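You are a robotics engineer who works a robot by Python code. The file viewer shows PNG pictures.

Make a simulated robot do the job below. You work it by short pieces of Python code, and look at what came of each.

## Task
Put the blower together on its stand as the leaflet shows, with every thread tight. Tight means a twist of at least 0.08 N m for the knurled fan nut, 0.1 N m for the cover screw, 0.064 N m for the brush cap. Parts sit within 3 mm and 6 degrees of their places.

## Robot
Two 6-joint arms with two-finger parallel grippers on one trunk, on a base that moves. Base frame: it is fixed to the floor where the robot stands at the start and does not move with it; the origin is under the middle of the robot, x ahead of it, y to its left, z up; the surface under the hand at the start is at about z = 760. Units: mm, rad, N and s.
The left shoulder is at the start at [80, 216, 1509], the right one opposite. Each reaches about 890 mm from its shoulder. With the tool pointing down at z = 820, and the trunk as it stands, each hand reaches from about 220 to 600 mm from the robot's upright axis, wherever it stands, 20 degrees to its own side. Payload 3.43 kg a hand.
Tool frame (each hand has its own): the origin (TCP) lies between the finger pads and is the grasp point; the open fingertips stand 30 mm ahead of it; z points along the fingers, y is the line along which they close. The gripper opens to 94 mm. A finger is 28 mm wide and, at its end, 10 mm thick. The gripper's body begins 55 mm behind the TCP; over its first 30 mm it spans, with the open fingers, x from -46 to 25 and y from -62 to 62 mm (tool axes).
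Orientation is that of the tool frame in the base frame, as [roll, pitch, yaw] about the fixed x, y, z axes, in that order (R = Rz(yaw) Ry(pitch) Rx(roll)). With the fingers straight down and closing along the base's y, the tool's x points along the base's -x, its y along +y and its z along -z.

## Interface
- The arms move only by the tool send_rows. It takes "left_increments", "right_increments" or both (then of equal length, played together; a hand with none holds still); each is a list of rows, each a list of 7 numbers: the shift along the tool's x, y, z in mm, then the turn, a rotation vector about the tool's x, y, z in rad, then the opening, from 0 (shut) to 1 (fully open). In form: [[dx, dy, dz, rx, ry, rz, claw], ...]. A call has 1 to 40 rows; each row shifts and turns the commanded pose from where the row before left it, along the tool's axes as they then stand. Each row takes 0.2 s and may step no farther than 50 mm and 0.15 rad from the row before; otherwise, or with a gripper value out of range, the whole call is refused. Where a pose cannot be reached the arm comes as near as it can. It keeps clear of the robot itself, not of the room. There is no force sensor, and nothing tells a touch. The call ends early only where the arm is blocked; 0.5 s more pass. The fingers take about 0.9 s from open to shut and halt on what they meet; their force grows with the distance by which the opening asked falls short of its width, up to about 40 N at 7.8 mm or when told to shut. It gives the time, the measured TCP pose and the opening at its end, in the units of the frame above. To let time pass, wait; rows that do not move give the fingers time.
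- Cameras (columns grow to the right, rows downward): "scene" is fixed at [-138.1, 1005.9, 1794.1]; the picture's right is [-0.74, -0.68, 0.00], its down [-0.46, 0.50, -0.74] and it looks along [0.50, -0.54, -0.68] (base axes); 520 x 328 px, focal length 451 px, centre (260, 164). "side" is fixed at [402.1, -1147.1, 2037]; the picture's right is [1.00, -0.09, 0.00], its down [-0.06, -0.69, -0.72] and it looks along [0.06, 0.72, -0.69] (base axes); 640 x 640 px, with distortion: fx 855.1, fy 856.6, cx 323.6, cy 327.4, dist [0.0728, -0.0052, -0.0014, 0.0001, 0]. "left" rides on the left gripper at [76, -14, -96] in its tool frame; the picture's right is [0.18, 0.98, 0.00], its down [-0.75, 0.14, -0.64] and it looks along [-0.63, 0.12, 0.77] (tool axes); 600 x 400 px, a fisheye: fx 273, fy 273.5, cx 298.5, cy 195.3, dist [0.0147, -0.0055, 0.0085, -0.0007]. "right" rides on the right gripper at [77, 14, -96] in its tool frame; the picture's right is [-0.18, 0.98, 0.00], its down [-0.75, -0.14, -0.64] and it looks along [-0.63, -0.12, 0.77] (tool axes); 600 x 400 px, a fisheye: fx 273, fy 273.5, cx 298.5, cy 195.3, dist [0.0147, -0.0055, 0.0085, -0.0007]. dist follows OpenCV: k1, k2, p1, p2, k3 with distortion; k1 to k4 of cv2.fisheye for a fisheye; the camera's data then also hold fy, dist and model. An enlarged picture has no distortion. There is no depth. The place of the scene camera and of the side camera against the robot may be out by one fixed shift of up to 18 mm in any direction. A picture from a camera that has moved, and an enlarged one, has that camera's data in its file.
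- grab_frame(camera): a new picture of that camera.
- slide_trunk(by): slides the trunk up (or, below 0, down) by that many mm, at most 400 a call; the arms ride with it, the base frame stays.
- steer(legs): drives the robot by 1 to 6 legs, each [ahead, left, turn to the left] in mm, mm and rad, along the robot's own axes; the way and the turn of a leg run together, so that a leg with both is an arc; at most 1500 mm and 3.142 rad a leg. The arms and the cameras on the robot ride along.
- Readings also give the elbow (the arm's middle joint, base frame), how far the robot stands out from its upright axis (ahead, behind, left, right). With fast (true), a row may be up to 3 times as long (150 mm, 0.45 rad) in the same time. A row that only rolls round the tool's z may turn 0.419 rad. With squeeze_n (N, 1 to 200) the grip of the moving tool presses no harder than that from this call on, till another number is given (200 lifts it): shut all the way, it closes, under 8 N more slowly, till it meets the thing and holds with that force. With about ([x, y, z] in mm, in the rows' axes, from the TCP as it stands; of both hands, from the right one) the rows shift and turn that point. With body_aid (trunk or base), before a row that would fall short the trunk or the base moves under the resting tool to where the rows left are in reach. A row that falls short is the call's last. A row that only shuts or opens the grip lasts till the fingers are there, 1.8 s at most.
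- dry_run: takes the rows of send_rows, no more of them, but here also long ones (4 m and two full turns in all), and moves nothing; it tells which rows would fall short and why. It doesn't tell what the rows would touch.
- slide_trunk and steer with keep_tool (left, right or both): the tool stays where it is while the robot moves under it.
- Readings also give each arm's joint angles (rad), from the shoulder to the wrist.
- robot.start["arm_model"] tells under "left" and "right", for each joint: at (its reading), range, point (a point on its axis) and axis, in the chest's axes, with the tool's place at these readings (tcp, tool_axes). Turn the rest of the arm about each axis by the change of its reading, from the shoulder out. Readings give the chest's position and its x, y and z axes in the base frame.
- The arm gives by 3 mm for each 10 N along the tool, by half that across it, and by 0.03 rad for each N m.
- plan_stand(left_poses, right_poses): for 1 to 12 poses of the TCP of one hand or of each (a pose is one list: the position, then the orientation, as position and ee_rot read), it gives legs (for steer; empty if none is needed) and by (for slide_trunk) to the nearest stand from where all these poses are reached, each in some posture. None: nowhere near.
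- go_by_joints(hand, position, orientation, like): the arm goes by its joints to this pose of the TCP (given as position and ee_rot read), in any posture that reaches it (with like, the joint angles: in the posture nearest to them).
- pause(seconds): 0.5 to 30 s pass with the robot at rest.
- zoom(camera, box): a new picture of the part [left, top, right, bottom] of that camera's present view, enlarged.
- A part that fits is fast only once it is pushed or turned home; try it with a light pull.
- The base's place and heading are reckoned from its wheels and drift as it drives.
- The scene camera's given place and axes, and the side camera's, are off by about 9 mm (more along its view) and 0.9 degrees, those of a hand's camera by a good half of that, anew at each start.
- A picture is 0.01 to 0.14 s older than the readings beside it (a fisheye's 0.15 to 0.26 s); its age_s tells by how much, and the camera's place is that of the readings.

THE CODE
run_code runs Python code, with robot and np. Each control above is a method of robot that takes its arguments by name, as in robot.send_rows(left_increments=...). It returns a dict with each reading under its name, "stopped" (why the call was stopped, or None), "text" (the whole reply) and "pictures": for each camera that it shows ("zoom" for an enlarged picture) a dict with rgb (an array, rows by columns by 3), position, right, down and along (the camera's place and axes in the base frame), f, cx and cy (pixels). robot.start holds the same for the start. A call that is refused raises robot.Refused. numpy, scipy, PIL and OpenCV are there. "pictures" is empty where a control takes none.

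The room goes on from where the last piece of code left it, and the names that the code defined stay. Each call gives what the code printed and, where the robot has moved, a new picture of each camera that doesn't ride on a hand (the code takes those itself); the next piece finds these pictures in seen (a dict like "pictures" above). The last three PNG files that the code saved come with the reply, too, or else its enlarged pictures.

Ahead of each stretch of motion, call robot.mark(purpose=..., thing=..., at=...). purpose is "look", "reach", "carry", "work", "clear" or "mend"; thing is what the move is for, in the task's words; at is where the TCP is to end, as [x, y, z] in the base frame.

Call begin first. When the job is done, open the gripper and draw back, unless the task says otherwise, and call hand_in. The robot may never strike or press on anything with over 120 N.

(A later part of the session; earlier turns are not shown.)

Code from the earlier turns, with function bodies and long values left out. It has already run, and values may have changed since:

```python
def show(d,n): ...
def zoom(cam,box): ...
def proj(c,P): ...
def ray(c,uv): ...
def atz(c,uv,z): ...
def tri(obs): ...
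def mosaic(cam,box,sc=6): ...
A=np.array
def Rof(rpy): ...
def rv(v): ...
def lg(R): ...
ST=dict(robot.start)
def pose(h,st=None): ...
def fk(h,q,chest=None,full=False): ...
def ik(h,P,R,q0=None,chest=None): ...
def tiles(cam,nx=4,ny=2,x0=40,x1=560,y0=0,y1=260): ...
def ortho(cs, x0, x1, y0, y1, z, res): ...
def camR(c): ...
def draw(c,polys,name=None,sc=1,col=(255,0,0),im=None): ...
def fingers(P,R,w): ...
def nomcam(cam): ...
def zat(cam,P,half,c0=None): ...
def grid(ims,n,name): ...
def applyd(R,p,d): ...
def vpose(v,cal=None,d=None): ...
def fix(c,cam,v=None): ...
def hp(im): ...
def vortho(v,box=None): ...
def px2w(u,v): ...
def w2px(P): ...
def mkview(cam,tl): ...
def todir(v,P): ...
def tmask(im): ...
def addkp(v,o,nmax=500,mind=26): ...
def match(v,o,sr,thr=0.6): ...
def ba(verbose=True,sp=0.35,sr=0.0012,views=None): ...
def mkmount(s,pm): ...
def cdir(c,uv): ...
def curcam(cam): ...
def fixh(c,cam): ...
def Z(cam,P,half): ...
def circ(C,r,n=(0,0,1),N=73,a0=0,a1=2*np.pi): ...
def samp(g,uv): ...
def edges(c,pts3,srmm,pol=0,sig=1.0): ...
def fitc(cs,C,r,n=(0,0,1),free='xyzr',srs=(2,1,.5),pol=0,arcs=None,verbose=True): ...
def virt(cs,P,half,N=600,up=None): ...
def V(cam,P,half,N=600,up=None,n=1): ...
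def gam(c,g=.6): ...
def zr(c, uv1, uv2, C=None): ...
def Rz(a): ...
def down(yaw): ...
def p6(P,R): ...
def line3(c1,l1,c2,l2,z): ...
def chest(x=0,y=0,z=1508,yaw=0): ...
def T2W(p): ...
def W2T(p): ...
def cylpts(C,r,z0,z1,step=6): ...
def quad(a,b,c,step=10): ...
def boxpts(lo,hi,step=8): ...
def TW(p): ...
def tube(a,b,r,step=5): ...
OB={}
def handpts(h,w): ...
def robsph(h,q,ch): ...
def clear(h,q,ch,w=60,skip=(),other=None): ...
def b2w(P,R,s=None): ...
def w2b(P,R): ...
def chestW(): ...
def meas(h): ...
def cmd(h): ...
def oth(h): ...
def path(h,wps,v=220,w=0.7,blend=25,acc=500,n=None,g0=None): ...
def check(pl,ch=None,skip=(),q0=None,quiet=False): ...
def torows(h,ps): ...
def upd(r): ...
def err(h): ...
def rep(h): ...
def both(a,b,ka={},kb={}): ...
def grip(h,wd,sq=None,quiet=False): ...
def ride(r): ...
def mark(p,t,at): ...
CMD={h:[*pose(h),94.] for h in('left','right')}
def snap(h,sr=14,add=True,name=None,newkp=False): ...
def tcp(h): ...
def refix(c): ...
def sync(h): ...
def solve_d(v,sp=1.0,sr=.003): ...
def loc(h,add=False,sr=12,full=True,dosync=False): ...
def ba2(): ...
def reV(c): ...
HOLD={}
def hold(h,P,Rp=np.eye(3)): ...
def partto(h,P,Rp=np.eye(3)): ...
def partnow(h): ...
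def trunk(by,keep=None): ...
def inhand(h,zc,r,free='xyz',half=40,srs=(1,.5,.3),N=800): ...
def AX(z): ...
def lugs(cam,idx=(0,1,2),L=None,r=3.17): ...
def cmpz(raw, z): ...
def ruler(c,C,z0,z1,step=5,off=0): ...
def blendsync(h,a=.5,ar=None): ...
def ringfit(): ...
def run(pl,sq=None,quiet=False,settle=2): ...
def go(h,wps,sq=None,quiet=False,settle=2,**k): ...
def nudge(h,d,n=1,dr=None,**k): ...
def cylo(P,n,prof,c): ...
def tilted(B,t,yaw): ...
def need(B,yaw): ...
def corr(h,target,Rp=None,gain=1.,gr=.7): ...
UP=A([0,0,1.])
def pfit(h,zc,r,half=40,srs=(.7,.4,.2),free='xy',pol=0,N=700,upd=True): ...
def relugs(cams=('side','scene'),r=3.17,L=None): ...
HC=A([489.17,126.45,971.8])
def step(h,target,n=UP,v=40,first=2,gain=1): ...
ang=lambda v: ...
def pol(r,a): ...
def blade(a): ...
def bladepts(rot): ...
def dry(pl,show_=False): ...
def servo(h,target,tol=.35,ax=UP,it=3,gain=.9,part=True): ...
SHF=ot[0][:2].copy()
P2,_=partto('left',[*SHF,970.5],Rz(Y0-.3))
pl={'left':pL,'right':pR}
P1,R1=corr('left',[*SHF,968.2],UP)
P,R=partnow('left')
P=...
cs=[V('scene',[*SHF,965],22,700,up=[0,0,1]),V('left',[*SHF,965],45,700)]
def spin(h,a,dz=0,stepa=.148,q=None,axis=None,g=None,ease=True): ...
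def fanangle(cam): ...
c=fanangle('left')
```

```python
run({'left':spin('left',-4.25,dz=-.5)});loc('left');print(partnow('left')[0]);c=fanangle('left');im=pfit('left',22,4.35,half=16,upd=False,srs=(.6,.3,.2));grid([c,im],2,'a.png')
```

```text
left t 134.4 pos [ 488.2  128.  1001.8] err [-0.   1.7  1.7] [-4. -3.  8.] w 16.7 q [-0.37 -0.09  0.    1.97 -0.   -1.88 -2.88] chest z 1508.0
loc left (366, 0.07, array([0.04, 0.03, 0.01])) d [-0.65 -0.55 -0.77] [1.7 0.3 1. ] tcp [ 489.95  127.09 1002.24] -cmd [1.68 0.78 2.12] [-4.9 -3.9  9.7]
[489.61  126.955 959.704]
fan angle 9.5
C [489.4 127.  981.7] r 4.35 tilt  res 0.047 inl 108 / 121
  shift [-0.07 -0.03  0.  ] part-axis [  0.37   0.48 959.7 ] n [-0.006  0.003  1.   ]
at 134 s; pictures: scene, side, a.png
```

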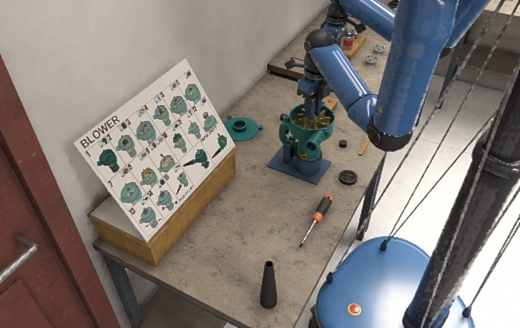

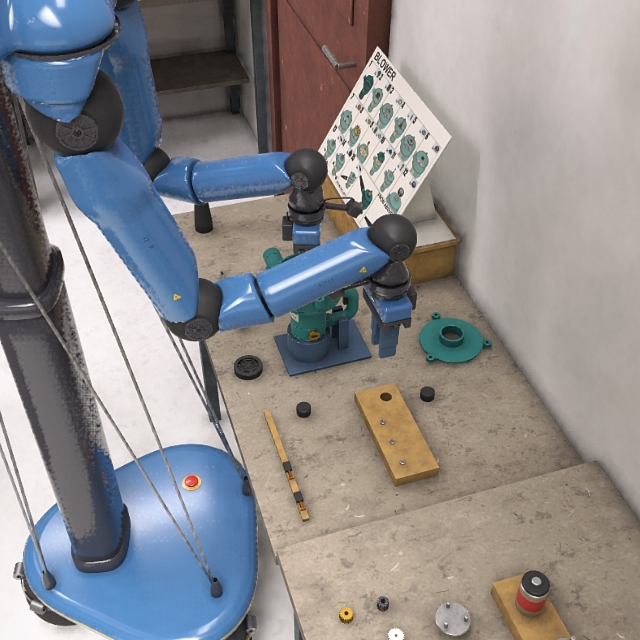

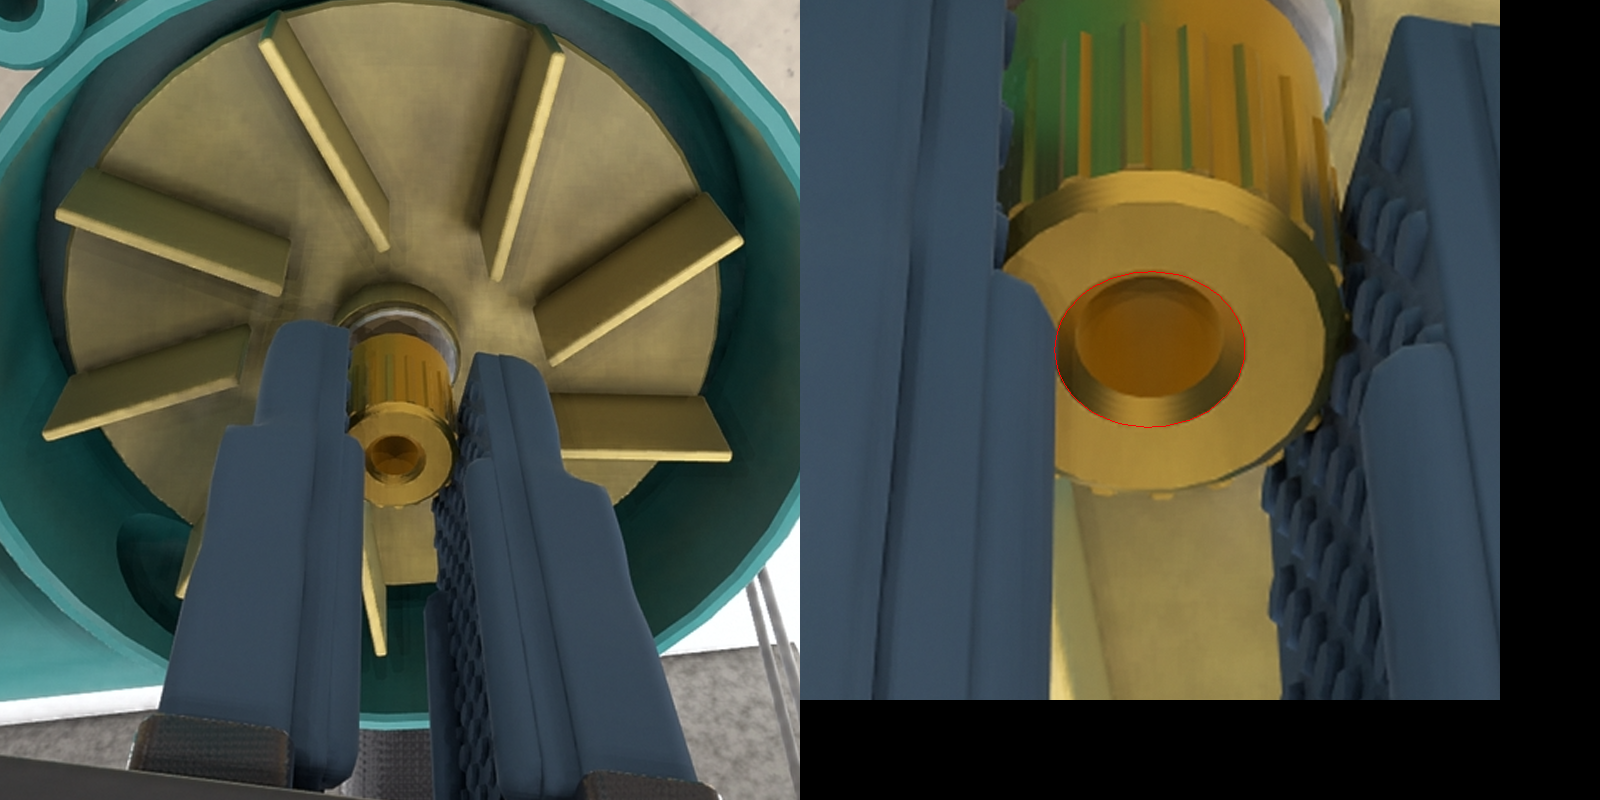

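```python
def roll(h,a,g=None,stepa=.4,P0=None,R0=None):
    P,R=cmd(h);P=P if P0 is None else P0;R=R if R0 is None else R0
    n=int(np.ceil(abs(a)/stepa))+1;w=np.ones(n);w[0]=w[-1]=.5;t=np.cumsum(w)/w.sum();g=CMD[h][2] if g is None else g
    return [(P,R@rv([0,0,a*x]),g) for x in t]
P,R=cmd('left');yaw=np.arctan2(-R[1,0],-R[0,0]);print(P,yaw,lg(R@down(yaw).T))
Rv=rv([.002,-.001,0])@down(yaw);Pc=A([487.6,126.0,1002.0])
ps=[(P+[0,0,1.5],R,16),(Pc,Rv,27)]+roll('left',-5.68,27,P0=Pc,R0=Rv)
run({'left':ps});loc('left')
c=V('left',[*SHF,981.7],16,700);on=fitc([c],[*SHF,981.7],4.35,free='xy',srs=(1,.4,.2));draw(c,[circ(*on)],'a.png')
```

```text
[ 488.27   126.311 1000.117] 3.0316781405952073 [ 0.006 -0.004  0.   ]
left t 138.5 pos [ 487.9  127.6 1001.5] err [ 0.3  1.6 -0.5] [-2.  2.  1.] w 27.1 q [-0.37 -0.08  0.    1.97  0.   -1.89  2.8 ] chest z 1508.0
loc left (221, 0.12, array([0.06, 0.04, 0.02])) d [-1.15 -1.29 -0.62] [ 0.8 -0.2 -3.9] tcp [ 489.57  126.02 1001.79] -cmd [ 1.97  0.02 -0.21] [-1.1  2.5 -1.1]
C [488.93 126.79 981.7 ] r 4.35 tilt  res 0.052 inl 104 / 121
at 139 s; pictures: scene, side, a.png
```

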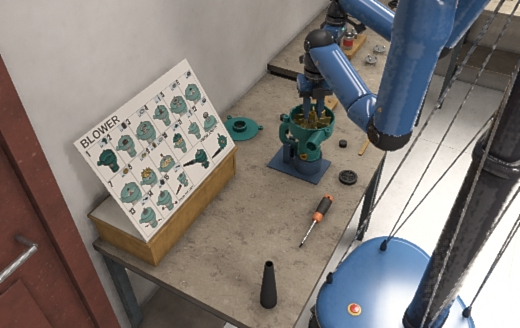

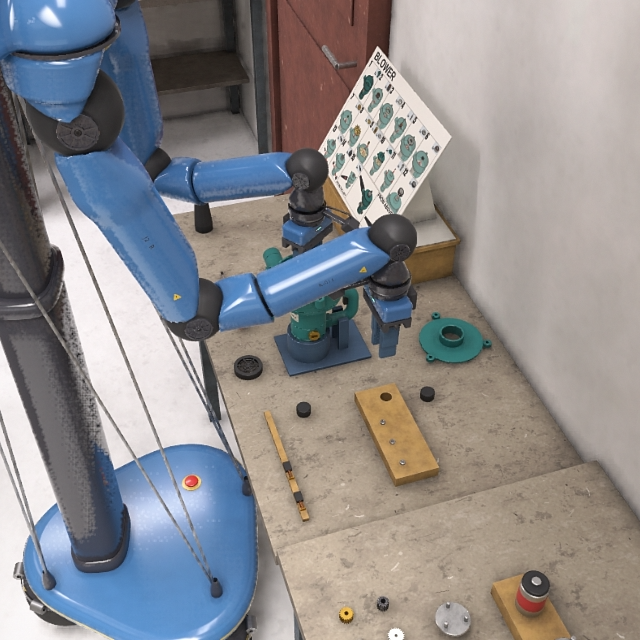

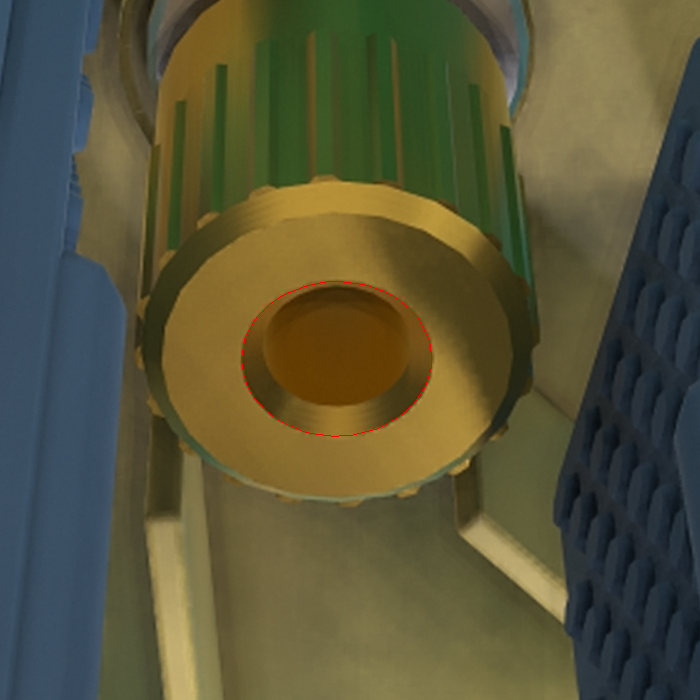

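```python
def nutz(z0):
    cs=[V('left',[*SHF,z0],16,600),V('scene',[489,126.5,z0],16,600,up=[0,0,1])]
    o=fitc(cs[:1],[489,126.5,z0],4.35,free='xy',srs=(1,.4,.2),verbose=False);p,R=tcp('left');print('nut in tool',(R.T@(o[0]-p)).round(2),o[0].round(2));return cs,o
Pc=cmd('left')[0]+[-.6,.7,0];zn=981.7
def stroke(h,Pc,a,wc,wo=None,back=None,pre=.8):
    ps=[];R=cmd(h)[1]
    if back:
        P=cmd(h)[0];ps=[(Pc,R,(wc+wo)/2),(Pc,R,wo)]+roll(h,-back,wo,P0=Pc,R0=R);R=ps[-1][1]
    ps+=[(Pc,R,wc+4),(Pc,R,wc),(Pc,R,wc),(Pc-R[:,2]*-pre,R,wc)]
    ps+=roll(h,a,wc,P0=ps[-1][0],R0=R)
    return ps
for k in range(2):
    ps=stroke('left',Pc,5.68,13.5,26,back=5.68 if k else None)
    run({'left':ps});loc('left');zn-=.904;Pc=Pc-[0,0,.9];cs,o=nutz(zn);c=fanangle('left')
grid([draw(x,[circ(*o)]) for x in cs]+[V('scene',[*SHF,962],16,600,up=[0,0,1])],3,'a.png')
```

```text
left t 143.5 pos [ 488.4  127.3 1002.1] err [1.4 0.6 0.9] [-2. -3.  4.] w 16.6 q [-0.37 -0.09  0.    1.97 -0.   -1.88 -2.88] chest z 1508.0
loc left (377, 0.07, array([0.04, 0.03, 0.01])) d [-1.12 -0.2  -0.69] [-1.2  0.9 -1.4] tcp [ 489.17  127.57 1000.94] -cmd [ 2.17  0.87 -0.26] [-1.8 -4.   3.1]
nut in tool [-0.13  0.2  20.15] [489.13 127.39 980.8 ]
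fan angle 9.5
left t 152.3 pos [488.2 127.3 999.1] err [ 1.2  0.6 -1.2] [-3. -1. -1.] w 16.6 q [-0.37 -0.09  0.    1.97  0.   -1.88 -2.88] chest z 1508.0
loc left (364, 0.08, array([0.04, 0.03, 0.01])) d [-0.58 -0.7   0.32] [ 1.1 -0.6  1.2] tcp [488.98 127.59 999.98] -cmd [ 1.98  0.89 -0.32] [-2.1 -1.4  0.8]
nut in tool [-0.19  0.2  20.09] [488.82 127.41 979.89]
fan angle 7.5
at 152 s; pictures: scene, side, a.png
```

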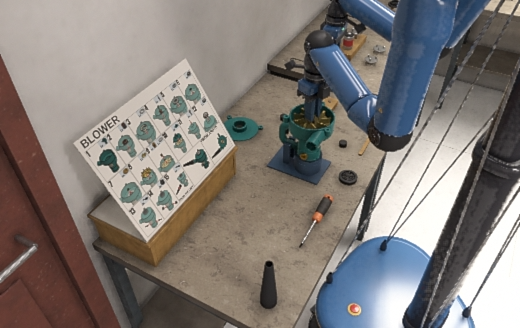

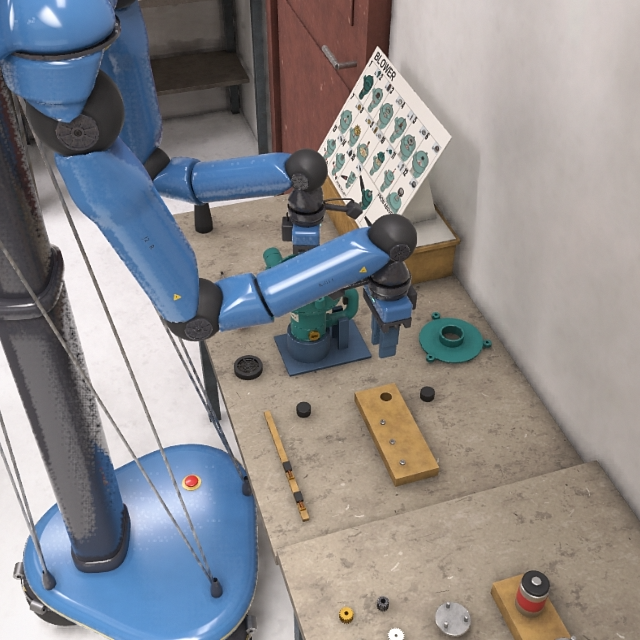

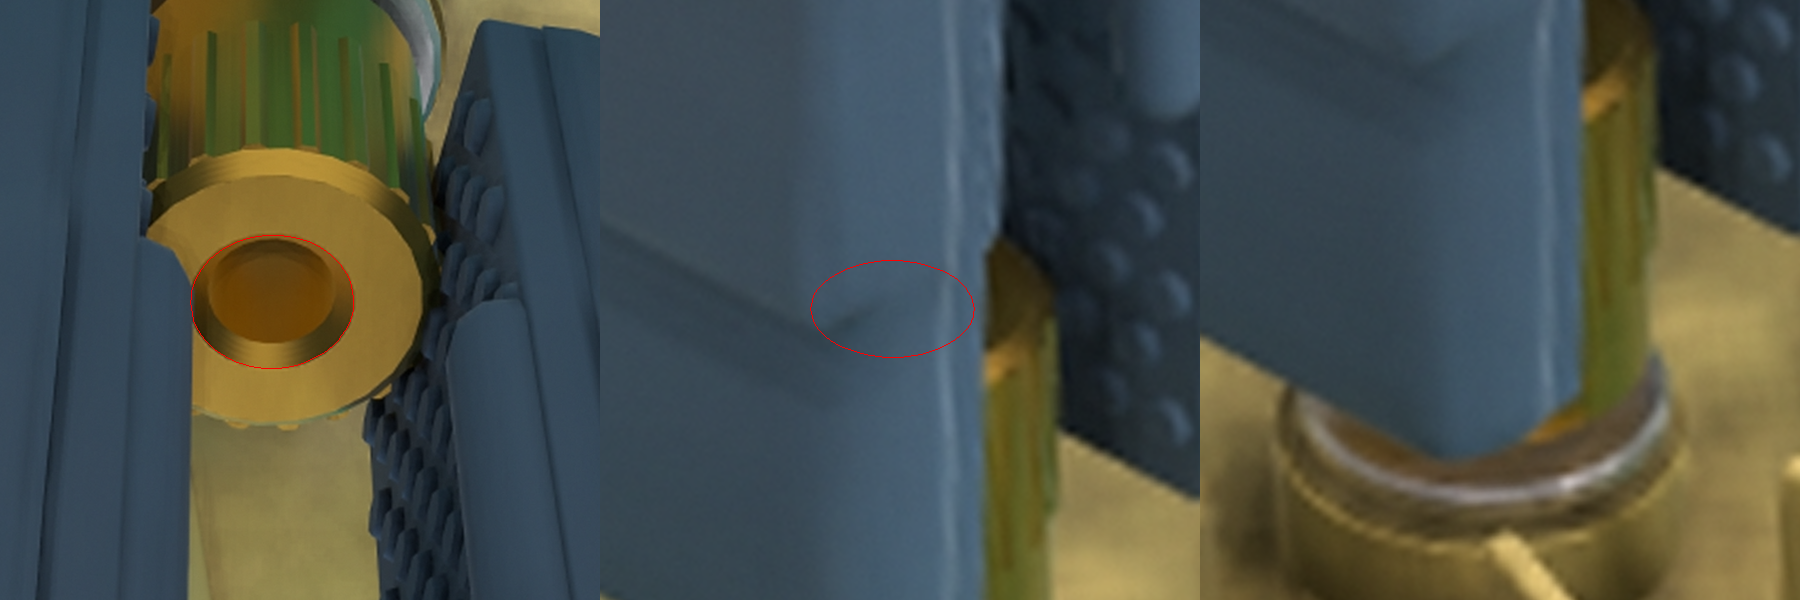

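```python
Pc=A([Pc[0],Pc[1]-.5,1001.2])
for k in range(2):
    ps=stroke('left',Pc,5.68,13.5,26,back=5.68)
    run({'left':ps});loc('left');zn-=.904;cs,o=nutz(zn);c=fanangle('left')
grid([draw(cs[0],[circ(*o)]),V('scene',[*SHF,962],16,600,up=[0,0,1]),V('scene',[*SHF,962],76,600,up=[0,0,1])],3,'a.png')
```

```text
left t 161.4 pos [488.1 127.  999.4] err [ 1.1  0.8 -1. ] [-5. -3.  1.] w 16.6 q [-0.37 -0.09  0.    1.97  0.   -1.88 -2.88] chest z 1508.0
loc left (361, 0.08, array([0.04, 0.03, 0.01])) d [-0.4  -0.08 -0.79] [-0.5 -0.4  6.8] tcp [ 488.81  127.35 1000.27] -cmd [ 1.81  1.15 -0.13] [-3.8 -2.7  8.5]
nut in tool [-0.69  0.22 21.28] [488.19 127.17 978.99]
fan angle 4.25
left t 170.8 pos [489.  125.8 999.6] err [ 2.  -0.4 -0.8] [-5. -3.  1.] w 16.6 q [-0.37 -0.09  0.    1.97  0.   -1.88 -2.88] chest z 1508.0
loc left (366, 0.08, array([0.04, 0.03, 0.01])) d [-0.14 -0.48 -0.81] [1.9 0.9 3.7] tcp [ 489.58  126.58 1000.75] -cmd [2.58 0.38 0.35] [-1.4 -1.4  4.9]
nut in tool [-1.15  0.31 22.66] [488.46 126.41 978.08]
fan angle 0.5
at 171 s; pictures: scene, side, a.png
```

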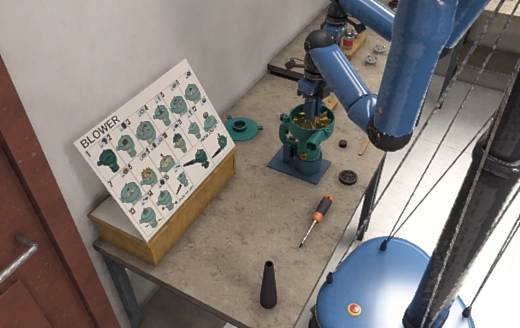

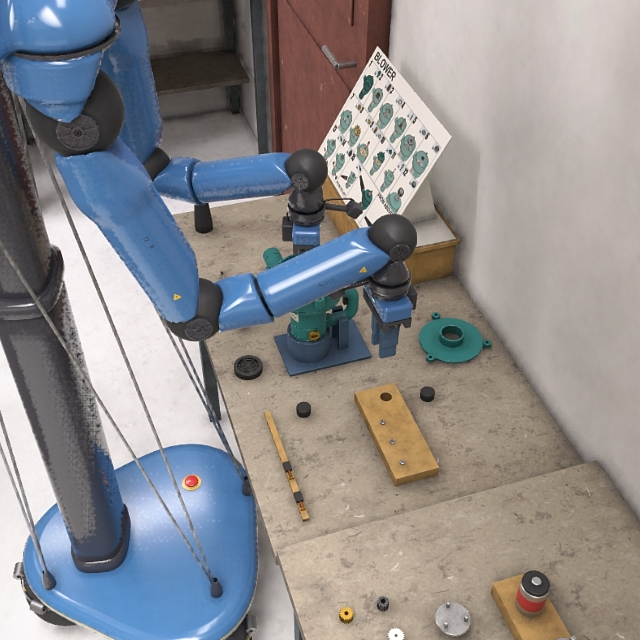

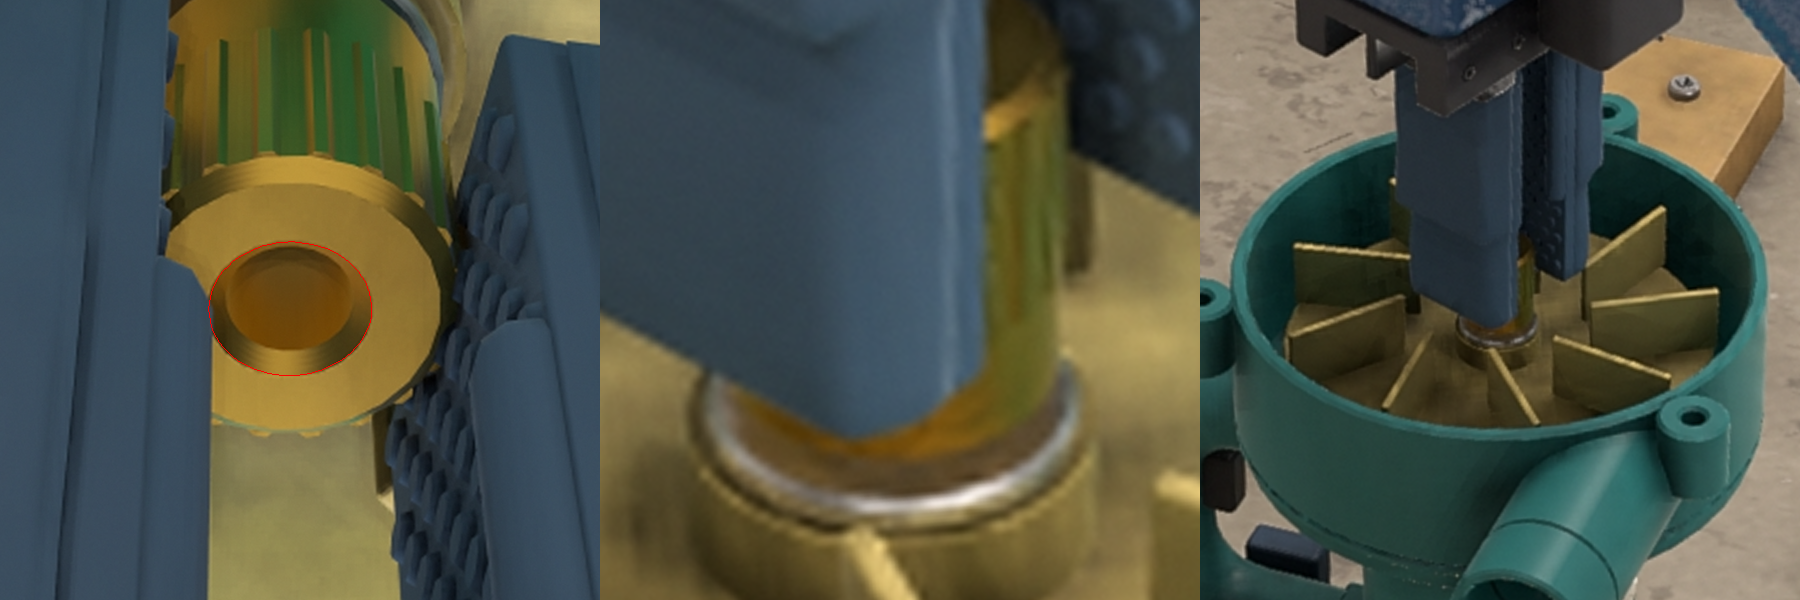

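```python
R=cmd('left')[1]
run({'left':[(Pc,R,20),(Pc,R,26)]+roll('left',-5.68,26,P0=Pc,R0=R)});loc('left');c=fanangle('left');cs,o=nutz(979.9)
s1=V('scene',[*SHF,966],20,600,up=[0,0,1]);k1=cs[0]
ps=stroke('left',Pc,.35,13.5);run({'left':ps});loc('left');c=fanangle('left');cs,o=nutz(979.9)
grid([k1,cs[0],draw(s1,[circ([489,126.5,z],9,a0=0,a1=6.3) for z in(957.9,979.9)]+[circ([489,126.5,956],10)])],3,'a.png')
```

```text
left t 175.0 pos [ 486.9  126.1 1001.5] err [-0.1 -0.1  0.3] [-4. -0.  4.] w 25.6 q [-0.37 -0.09  0.    1.97  0.   -1.88  2.8 ] chest z 1508.0
loc left (220, 0.12, array([0.06, 0.03, 0.02])) d [-0.69  0.01  0.77] [0.6 1.1 0.7] tcp [ 488.45  127.4  1001.21] -cmd [1.45 1.2  0.01] [-3.9 -0.4  3.4]
fan angle 39.75
nut in tool [ 1.7  -0.06 21.31] [489.81 126.3  979.9 ]
left t 177.0 pos [ 487.8  126.9 1001. ] err [0.8 0.7 0.6] [-2. -3. -0.] w 16.5 q [-0.38 -0.09  0.    1.97 -0.   -1.88  2.45] chest z 1508.0
loc left (175, 0.08, array([0.07, 0.04, 0.03])) d [-0.47 -0.56 -0.04] [-0.7  0.8  0.7] tcp [ 488.32  126.24 1000.82] -cmd [1.32 0.04 0.42] [-0.4 -1.8  1.5]
fan angle 20.0
nut in tool [ 1.26 -0.03 20.92] [489.02 125.19 979.9 ]
at 177 s; pictures: scene, side, a.png
```

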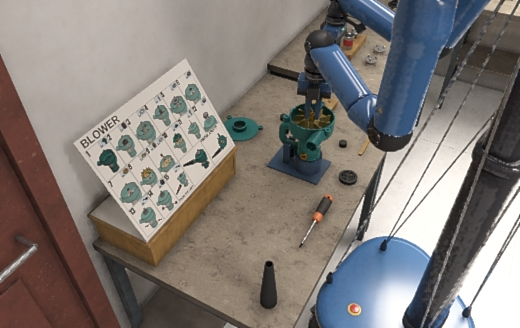

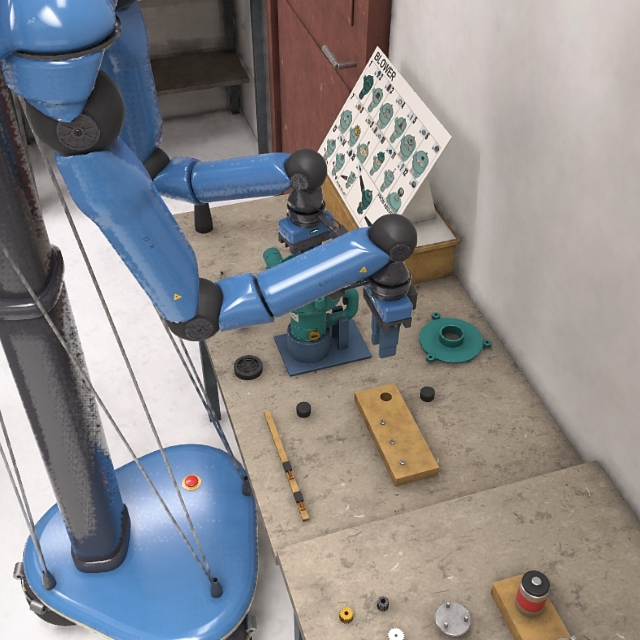

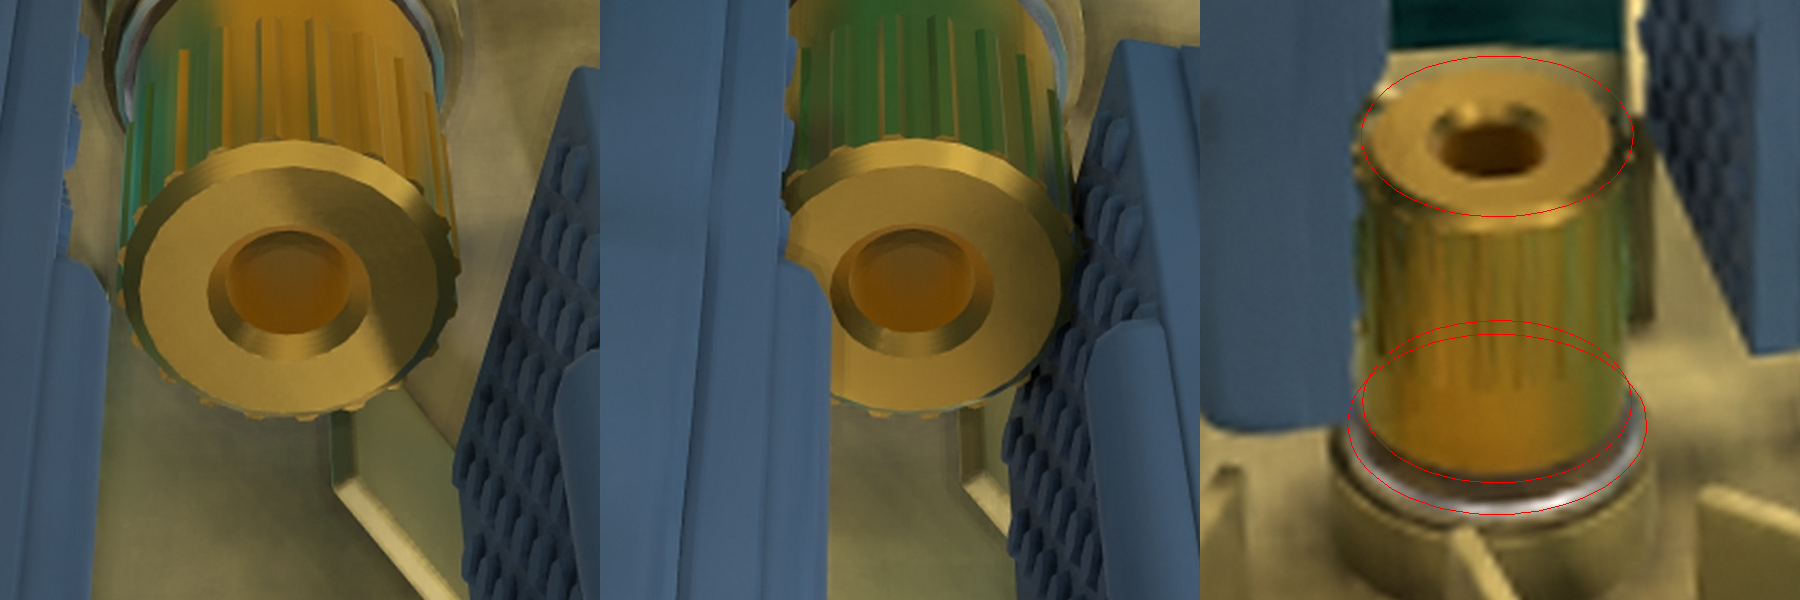

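```python
def fingpts(s,w=94,step=1.5):
    return np.vstack([boxpts([-14,s*(w/2+5)-5,4],[14,s*(w/2+5)+5,31.3],step),boxpts([-14.5,s*(w/2+7.5)-7.5,-55],[14.5,s*(w/2+7.5)+7.5,4],step)])
def dist_rz(r,z,r0,r1,z0,z1): return np.hypot(np.maximum(np.maximum(r0-r,r-r1),0),np.maximum(np.maximum(z0-z,z-z1),0))
def stoppose(phi,th,psi,r0,z0,s,skew=0):
    # s: sign of the tool y of the dipping finger; it lies on the inner side
    zt=A([0,0,-1.]);yt=A([-s,0,0.]);R0=np.stack([np.cross(yt,zt),yt,zt],1)
    R=Rz(skew)@rv([-psi,0,0])@rv([0,th,0])@R0
    cs=[A([k*14,s*47,31.3]) for k in(-1,1)];c=max(cs,key=lambda c:(R@c)[1])
    P=A([r0,0,z0])-R@c
    return Rz(phi)@P+HC*[1,1,0],Rz(phi)@R
def stopeval(P,R,s):
    F=fingpts(s)@R.T+P-HC*[1,1,0];r=np.hypot(F[:,0],F[:,1]);z=F[:,2]
    rim=dist_rz(r,z,63.8,68,900,971.8).min()
    H=handpts('right',94)@R.T+P-HC*[1,1,0];H=np.vstack([H,F]);rh=np.hypot(H[:,0],H[:,1]);zh=H[:,2]
    lf=min(dist_rz(rh,zh,0,a,b,c).min() for a,b,c in((27,967,995),(33,995,1052),(78,1052,1085),(106,1080,1150)))
    low=F[z<966.5];rl=np.hypot(low[:,0],low[:,1])
    a=np.degrees(np.unwrap(np.arctan2(low[:,1],low[:,0]))-(np.arccos(10.45/rl)-np.arccos(10.45/24.3)))
    return round(rim,1),round(lf,1),round(np.ptp(a),1),round(a.min(),1),round(a.max(),1),round(z.min(),1)
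for th in(.5,.6,.7):
  for psi in(.2,.3):
    for r0,z0 in((48,958),(45,957),(47,956)):
        P,R=stoppose(0,th,psi,r0,z0,1,.2);print(th,psi,r0,z0,stopeval(P,R,1))
```

```text
0.5 0.2 48 958 (np.float64(1.3), np.float64(2.7), np.float64(33.3), np.float64(-43.8), np.float64(-10.5), np.float64(958.0))
0.5 0.2 45 957 (np.float64(3.5), np.float64(0.9), np.float64(37.3), np.float64(-46.3), np.float64(-9.0), np.float64(957.0))
0.5 0.2 47 956 (np.float64(1.4), np.float64(2.7), np.float64(36.7), np.float64(-46.2), np.float64(-9.5), np.float64(956.0))
0.5 0.3 48 958 (np.float64(2.7), np.float64(2.1), np.float64(32.5), np.float64(-41.5), np.float64(-9.0), np.float64(958.0))
0.5 0.3 45 957 (np.float64(5.1), np.float64(0.0), np.float64(35.2), np.float64(-42.9), np.float64(-7.7), np.float64(957.0))
0.5 0.3 47 956 (np.float64(3.1), np.float64(1.8), np.float64(34.7), np.float64(-42.8), np.float64(-8.1), np.float64(956.0))
0.6 0.2 48 958 (np.float64(0.4), np.float64(11.9), np.float64(33.2), np.float64(-43.6), np.float64(-10.4), np.float64(958.0))
0.6 0.2 45 957 (np.float64(2.4), np.float64(10.1), np.float64(36.3), np.float64(-45.2), np.float64(-8.9), np.float64(957.0))
0.6 0.2 47 956 (np.float64(0.5), np.float64(12.3), np.float64(35.6), np.float64(-45.1), np.float64(-9.5), np.float64(956.0))
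0.6 0.3 48 958 (np.float64(2.0), np.float64(10.3), np.float64(32.3), np.float64(-41.5), np.float64(-9.3), np.float64(958.0))
0.6 0.3 45 957 (np.float64(4.2), np.float64(9.1), np.float64(35.3), np.float64(-42.8), np.float64(-7.5), np.float64(957.0))
0.6 0.3 47 956 (np.float64(2.1), np.float64(11.3), np.float64(34.6), np.float64(-42.6), np.float64(-8.0), np.float64(956.0))
0.7 0.2 48 958 (np.float64(0.0), np.float64(13.5), np.float64(32.4), np.float64(-43.0), np.float64(-10.5), np.float64(958.0))
0.7 0.2 45 957 (np.float64(1.2), np.float64(10.9), np.float64(35.3), np.float64(-44.4), np.float64(-9.1), np.float64(957.0))
0.7 0.2 47 956 (np.float64(0.0), np.float64(13.1), np.float64(34.5), np.float64(-44.2), np.float64(-9.7), np.float64(956.0))
0.7 0.3 48 958 (np.float64(1.4), np.float64(13.4), np.float64(32.4), np.float64(-41.5), np.float64(-9.1), np.float64(958.0))
0.7 0.3 45 957 (np.float64(3.2), np.float64(10.8), np.float64(35.2), np.float64(-42.7), np.float64(-7.5), np.float64(957.0))
0.7 0.3 47 956 (np.float64(1.1), np.float64(13.1), np.float64(34.1), np.float64(-42.5), np.float64(-8.4), np.float64(956.0))
at 177 s; pictures: none, as the robot has not moved
```

```python
import os
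c1=V('left',[*SHF,960],100,800);c2=V('scene',[*SHF,940],130,800,up=[0,0,1])
grid([c1['rgb'],c2['rgb']],2,'a.png')
```

```text
at 177 s; pictures: a.png
```

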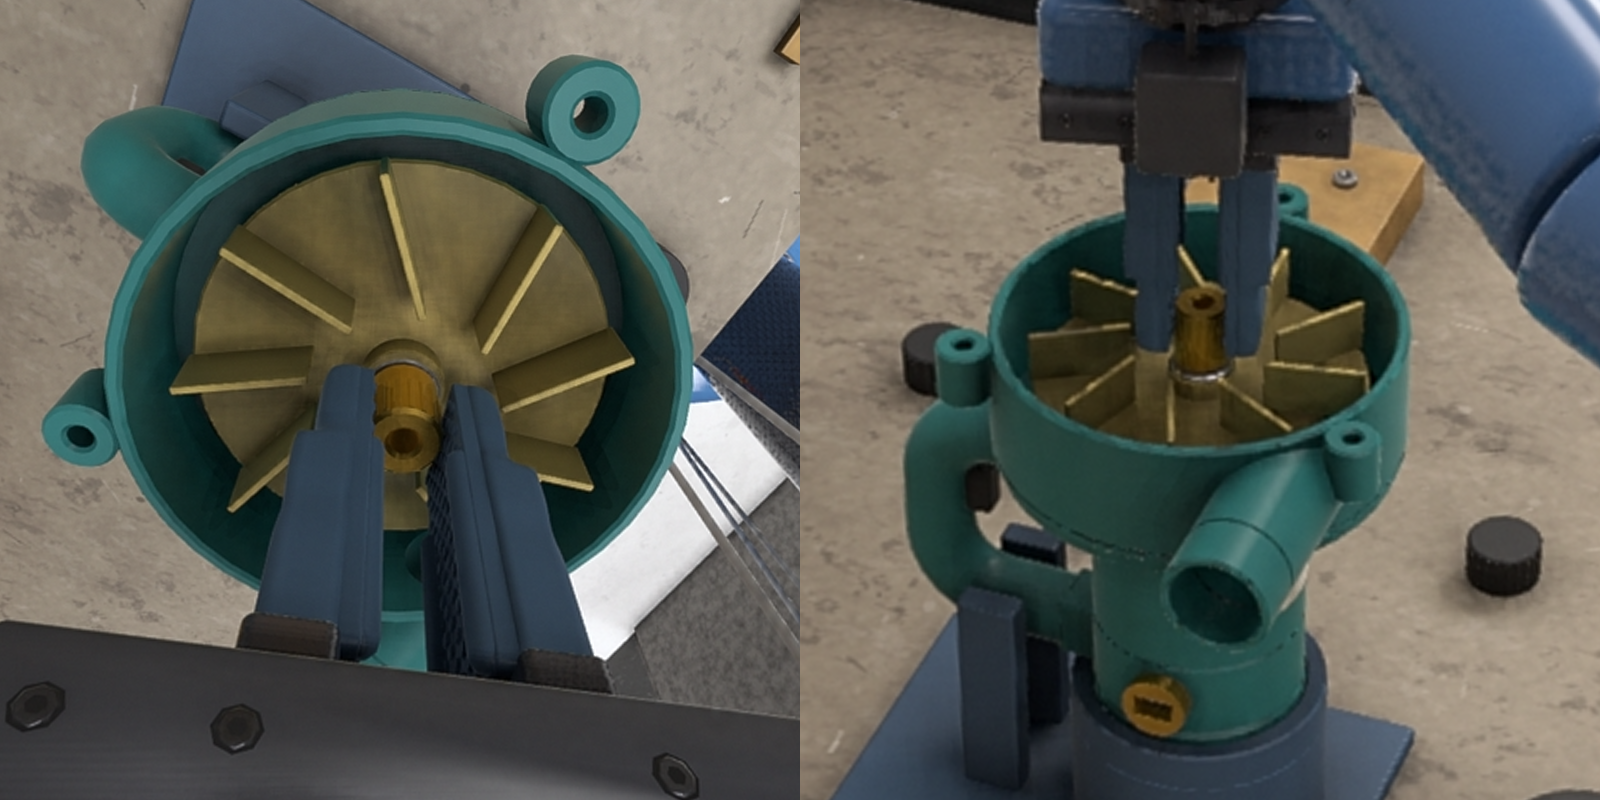

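```python
ch=chestW();qL=A(ST['left_joint angles']);qR=A(ST['right_joint angles']);print(ch[0],qL.round(2),qR.round(2))
for th,psi,r0,z0 in [(.6,.3,46,958),(.6,.4,46,958),(.6,.3,46,959),(.65,.4,46,958),(.55,.4,46,958),(.6,.5,46,958),(.6,.4,44,958),(.6,.4,48,958)]:
    P,R=stoppose(0,th,psi,r0,z0,1,.2);print(th,psi,r0,z0,stopeval(P,R,1))
for s in(1,-1):
  for phi in(-60,-90,-105,-120,-135,-150):
    P,R=stoppose(np.radians(phi),.6,.4,46,958,s,.2)
    q,e=ik('right',P,R,qR,ch)
    c=clear('right',q,ch,94,('armature','stator'),('left',qL,16))
    print(s,phi,P.round(0),'e',round(e,1),q.round(2),{k:int(v) for k,v in c.items() if v<80})
```

```text
[ 109.58    26.905 1508.   ] [-0.38 -0.09  0.    1.97 -0.   -1.88  2.45] [-0.16  0.2   0.    1.74  0.   -1.95 -0.08]
0.6 0.3 46 958 (np.float64(3.7), np.float64(9.1), np.float64(33.7), np.float64(-42.1), np.float64(-8.4), np.float64(958.0))
0.6 0.4 46 958 (np.float64(5.4), np.float64(7.1), np.float64(28.5), np.float64(-35.7), np.float64(-7.3), np.float64(958.0))
0.6 0.3 46 959 (np.float64(4.1), np.float64(8.4), np.float64(30.5), np.float64(-39.4), np.float64(-8.9), np.float64(959.0))
0.65 0.4 46 958 (np.float64(5.1), np.float64(11.2), np.float64(28.6), np.float64(-35.7), np.float64(-7.2), np.float64(958.0))
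0.55 0.4 46 958 (np.float64(5.7), np.float64(3.9), np.float64(28.9), np.float64(-35.7), np.float64(-6.8), np.float64(958.0))
0.6 0.5 46 958 (np.float64(6.3), np.float64(6.5), np.float64(25.0), np.float64(-30.4), np.float64(-5.4), np.float64(958.0))
0.6 0.4 44 958 (np.float64(7.2), np.float64(6.0), np.float64(29.9), np.float64(-36.1), np.float64(-6.3), np.float64(958.0))
0.6 0.4 48 958 (np.float64(3.7), np.float64(8.6), np.float64(27.2), np.float64(-35.3), np.float64(-8.2), np.float64(958.0))
1 -60 [540.  36. 963.] e 0.0 [-0.36  0.48  0.    0.93  0.46 -1.96 -0.18] {'housing': 6, 'shaft': 1, 'other': 17}
1 -90 [487.  22. 963.] e 0.0 [-0.28  0.13  0.    1.45  0.66 -1.85  0.31] {'housing': 6, 'shaft': 1, 'other': 19}
1 -105 [461.  26. 963.] e 0.0 [-0.28 -0.03  0.    1.64  0.7  -1.71  0.53] {'housing': 6, 'shaft': 1, 'other': 15}
1 -120 [436.  37. 963.] e 0.0 [-0.34 -0.19  0.    1.79  0.7  -1.5   0.77] {'housing': 6, 'shaft': 1, 'other': 13}
1 -135 [414.  54. 963.] e 0.0 [-0.47 -0.31  0.    1.89  0.63 -1.24  1.08] {'housing': 6, 'shaft': 1, 'other': 14}
1 -150 [398.  76. 963.] e 0.0 [-0.69 -0.38  0.    1.95  0.42 -0.97  1.54] {'housing': 6, 'shaft': 1, 'other': 16}
-1 -60 [540.  36. 963.] e 0.0 [-0.36  0.48  0.    0.93  0.46 -1.96  2.96] {'housing': 6, 'shaft': 1, 'other': 8}
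-1 -90 [487.  22. 963.] e 0.0 [-0.28  0.13  0.    1.45  0.66 -1.85 -2.84] {'housing': 6, 'shaft': 1, 'other': 19}
-1 -105 [461.  26. 963.] e 0.0 [-0.28 -0.03  0.    1.64  0.7  -1.71 -2.61] {'housing': 6, 'shaft': 1, 'other': 15}
-1 -120 [436.  37. 963.] e 0.0 [-0.34 -0.19  0.    1.79  0.7  -1.5  -2.37] {'housing': 6, 'shaft': 1, 'other': 13}
-1 -135 [414.  54. 963.] e 0.0 [-0.47 -0.31  0.    1.89  0.63 -1.24 -2.07] {'housing': 6, 'shaft': 1, 'other': 14}
-1 -150 [398.  76. 963.] e 0.0 [-0.7  -0.38  0.    1.95  0.42 -0.97 -1.61] {'housing': 6, 'shaft': 1, 'other': 16}
at 177 s; pictures: none, as the robot has not moved
```

```python
fanangle('left')
PS,RS=stoppose(np.radians(-98.5),.65,.4,46,958,1,.2)
print(PS,RS.round(2))
pre=PS-RS[:,2]*25
pl={'right':path('right',[(PS-RS[:,2]*70,RS,94),(pre,None,None)],v=180,blend=25)}
for k in('armature','stator'): OB.pop(k,None)
print(OB.keys());check(pl);print(dry(pl)['text'][:300])
```

```text
fan angle 20.0
[471.031  23.936 960.204] [[-0.92  0.19 -0.34]
 [-0.05  0.81  0.59]
 [ 0.39  0.56 -0.73]]
dict_keys(['housing', 'leaflet', 'nozzle', 'block', 'wall', 'shaft'])
right rows 9 ikerr (2.1, 3) margin (0.0, 5) dq 0.13 q [-0.21  0.03  0.    1.6   0.73 -1.83  0.42] {'housing': (7, 8), 'shaft': (13, 8), 'other': (27, 6)}
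every row is in reach
at 177 s; pictures: scene, side, 921_zoom.png
```

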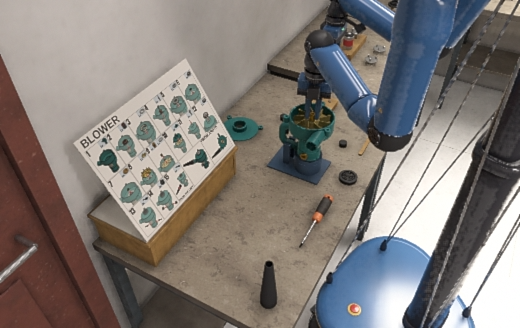

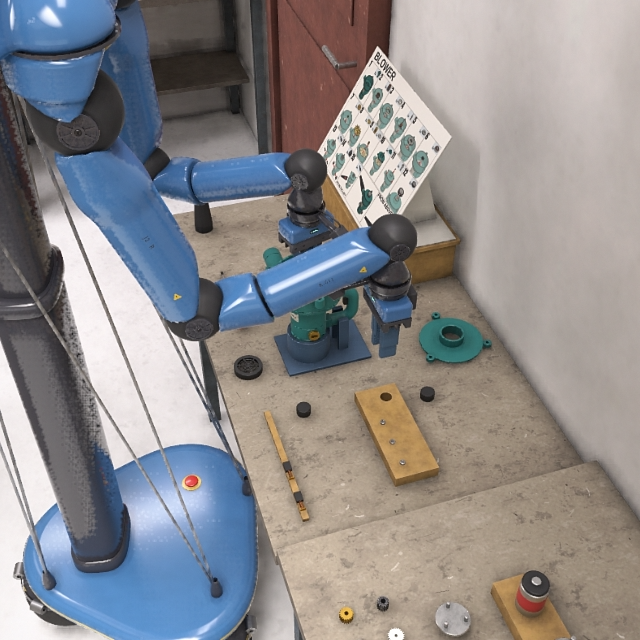

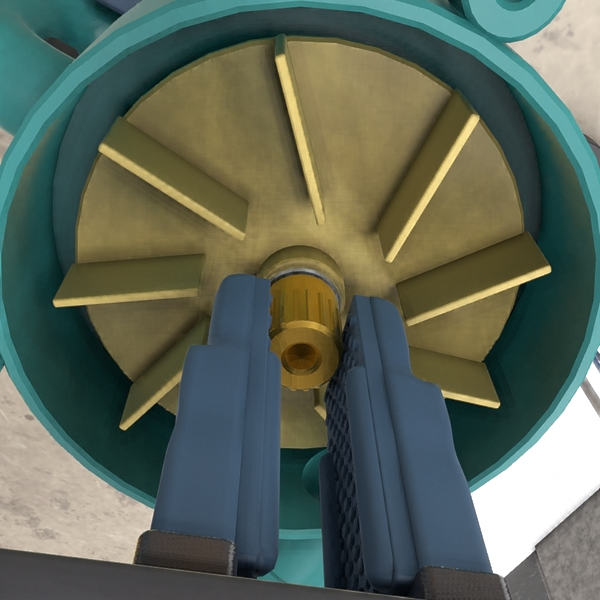

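```python
pl={'right':path('right',[(PS-RS[:,2]*55+[0,-5,-4],RS,94),(pre,None,None)],v=180,blend=25)}
_,e=check(pl)
mark('reach','fan',PS)
run(pl);loc('right')
P,R=tcp('right')
def fbox(P,R,s,w=94):
    q=A([[-14,s*w/2,31.3],[14,s*w/2,31.3],[14,s*(w/2+10),31.3],[-14,s*(w/2+10),31.3],[-14,s*w/2,31.3],[-14,s*w/2,4],[14,s*w/2,4],[14,s*w/2,31.3]]);return q@R.T+P
tg=PS+RS@[0,52,31]
ims=[draw(V(c,tg+[0,0,8],60,700,up=[0,0,1] if c!='left' else None),[fbox(P,R,1),fbox(PS,RS,1)]) for c in('right','scene')]
grid(ims,2,'a.png')
```

```text
right rows 9 ikerr (0.0, 8) margin (0.01, 5) dq 0.12 q [-0.21  0.03  0.    1.6   0.73 -1.83  0.42] {'housing': (7, 8), 'shaft': (13, 8), 'other': (28, 8)}
right t 179.3 pos [481.1  10.5 978.9] err [1.5 1.3 0.4] [-3.  6.  0.] w 92.1 q [-0.21  0.04  0.    1.6   0.73 -1.83  0.42] chest z 1508.0
loc right (225, 0.11, array([0.04, 0.02, 0.03])) d [ 1.31 -0.78 -0.19] [-1.1 -1.7  0.4] tcp [481.73   9.01 979.29] -cmd [ 2.18 -0.21  0.75] [-1.5  5.3  2.5]
at 179 s; pictures: scene, side, a.png
```

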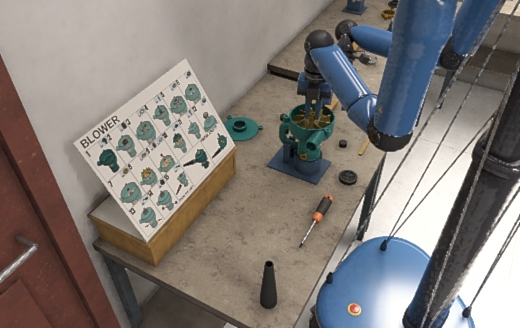

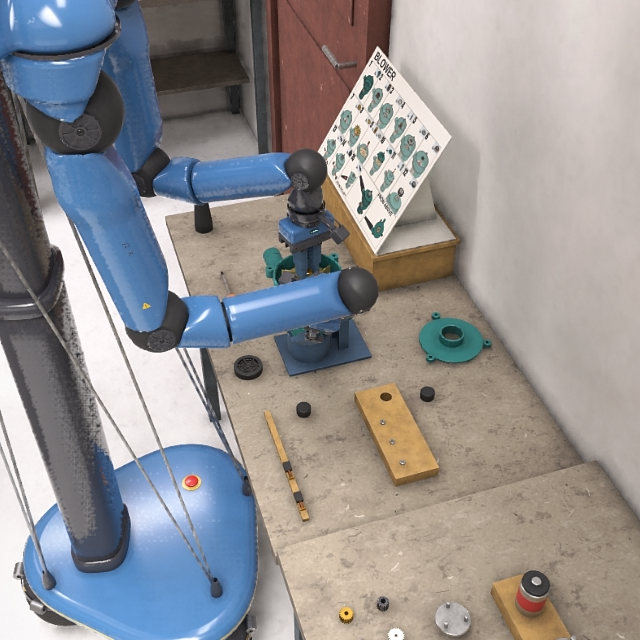

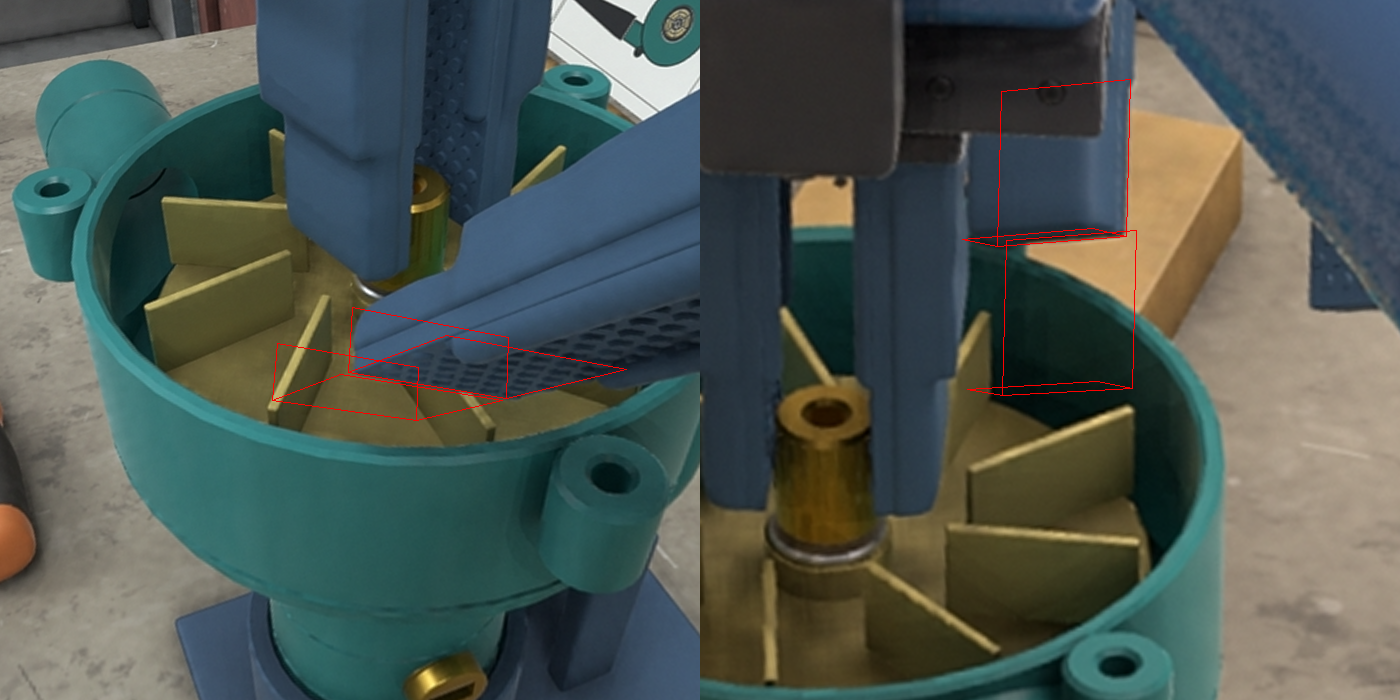

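```python
blendsync('right',.8,.5)
mark('work','fan',PS)
go('right',[(PS,RS,None)],v=50,blend=1);loc('right')
P,R=tcp('right');print(stopeval(P,R,1))
cN=V('right',[*SHF,962],22,700,up=[0,0,1])
ims=[draw(V('right',tg+[0,0,8],50,700,up=[0,0,1]),[fbox(P,R,1)]),cN]
fanangle('left')
grid(ims,2,'a.png')
```

```text
right t 180.6 pos [468.4  21.9 959.5] err [-2.7 -2.  -0.7] [ 4. -1. -0.] w 92.1 q [-0.25  0.02  0.    1.56  0.73 -1.76  0.41] chest z 1508.0
loc right (225, 0.1, array([0.03, 0.02, 0.03])) d [-0.38 -1.41 -0.7 ] [-0.4  1.1  1.4] tcp [470.83  22.62 959.76] -cmd [-0.2  -1.31 -0.44] [ 4.5 -1.2  2.2]
(np.float64(3.8), np.float64(12.6), np.float64(27.6), np.float64(-134.1), np.float64(-106.5), np.float64(957.8))
fan angle 19.75
at 181 s; pictures: scene, side, a.png
```

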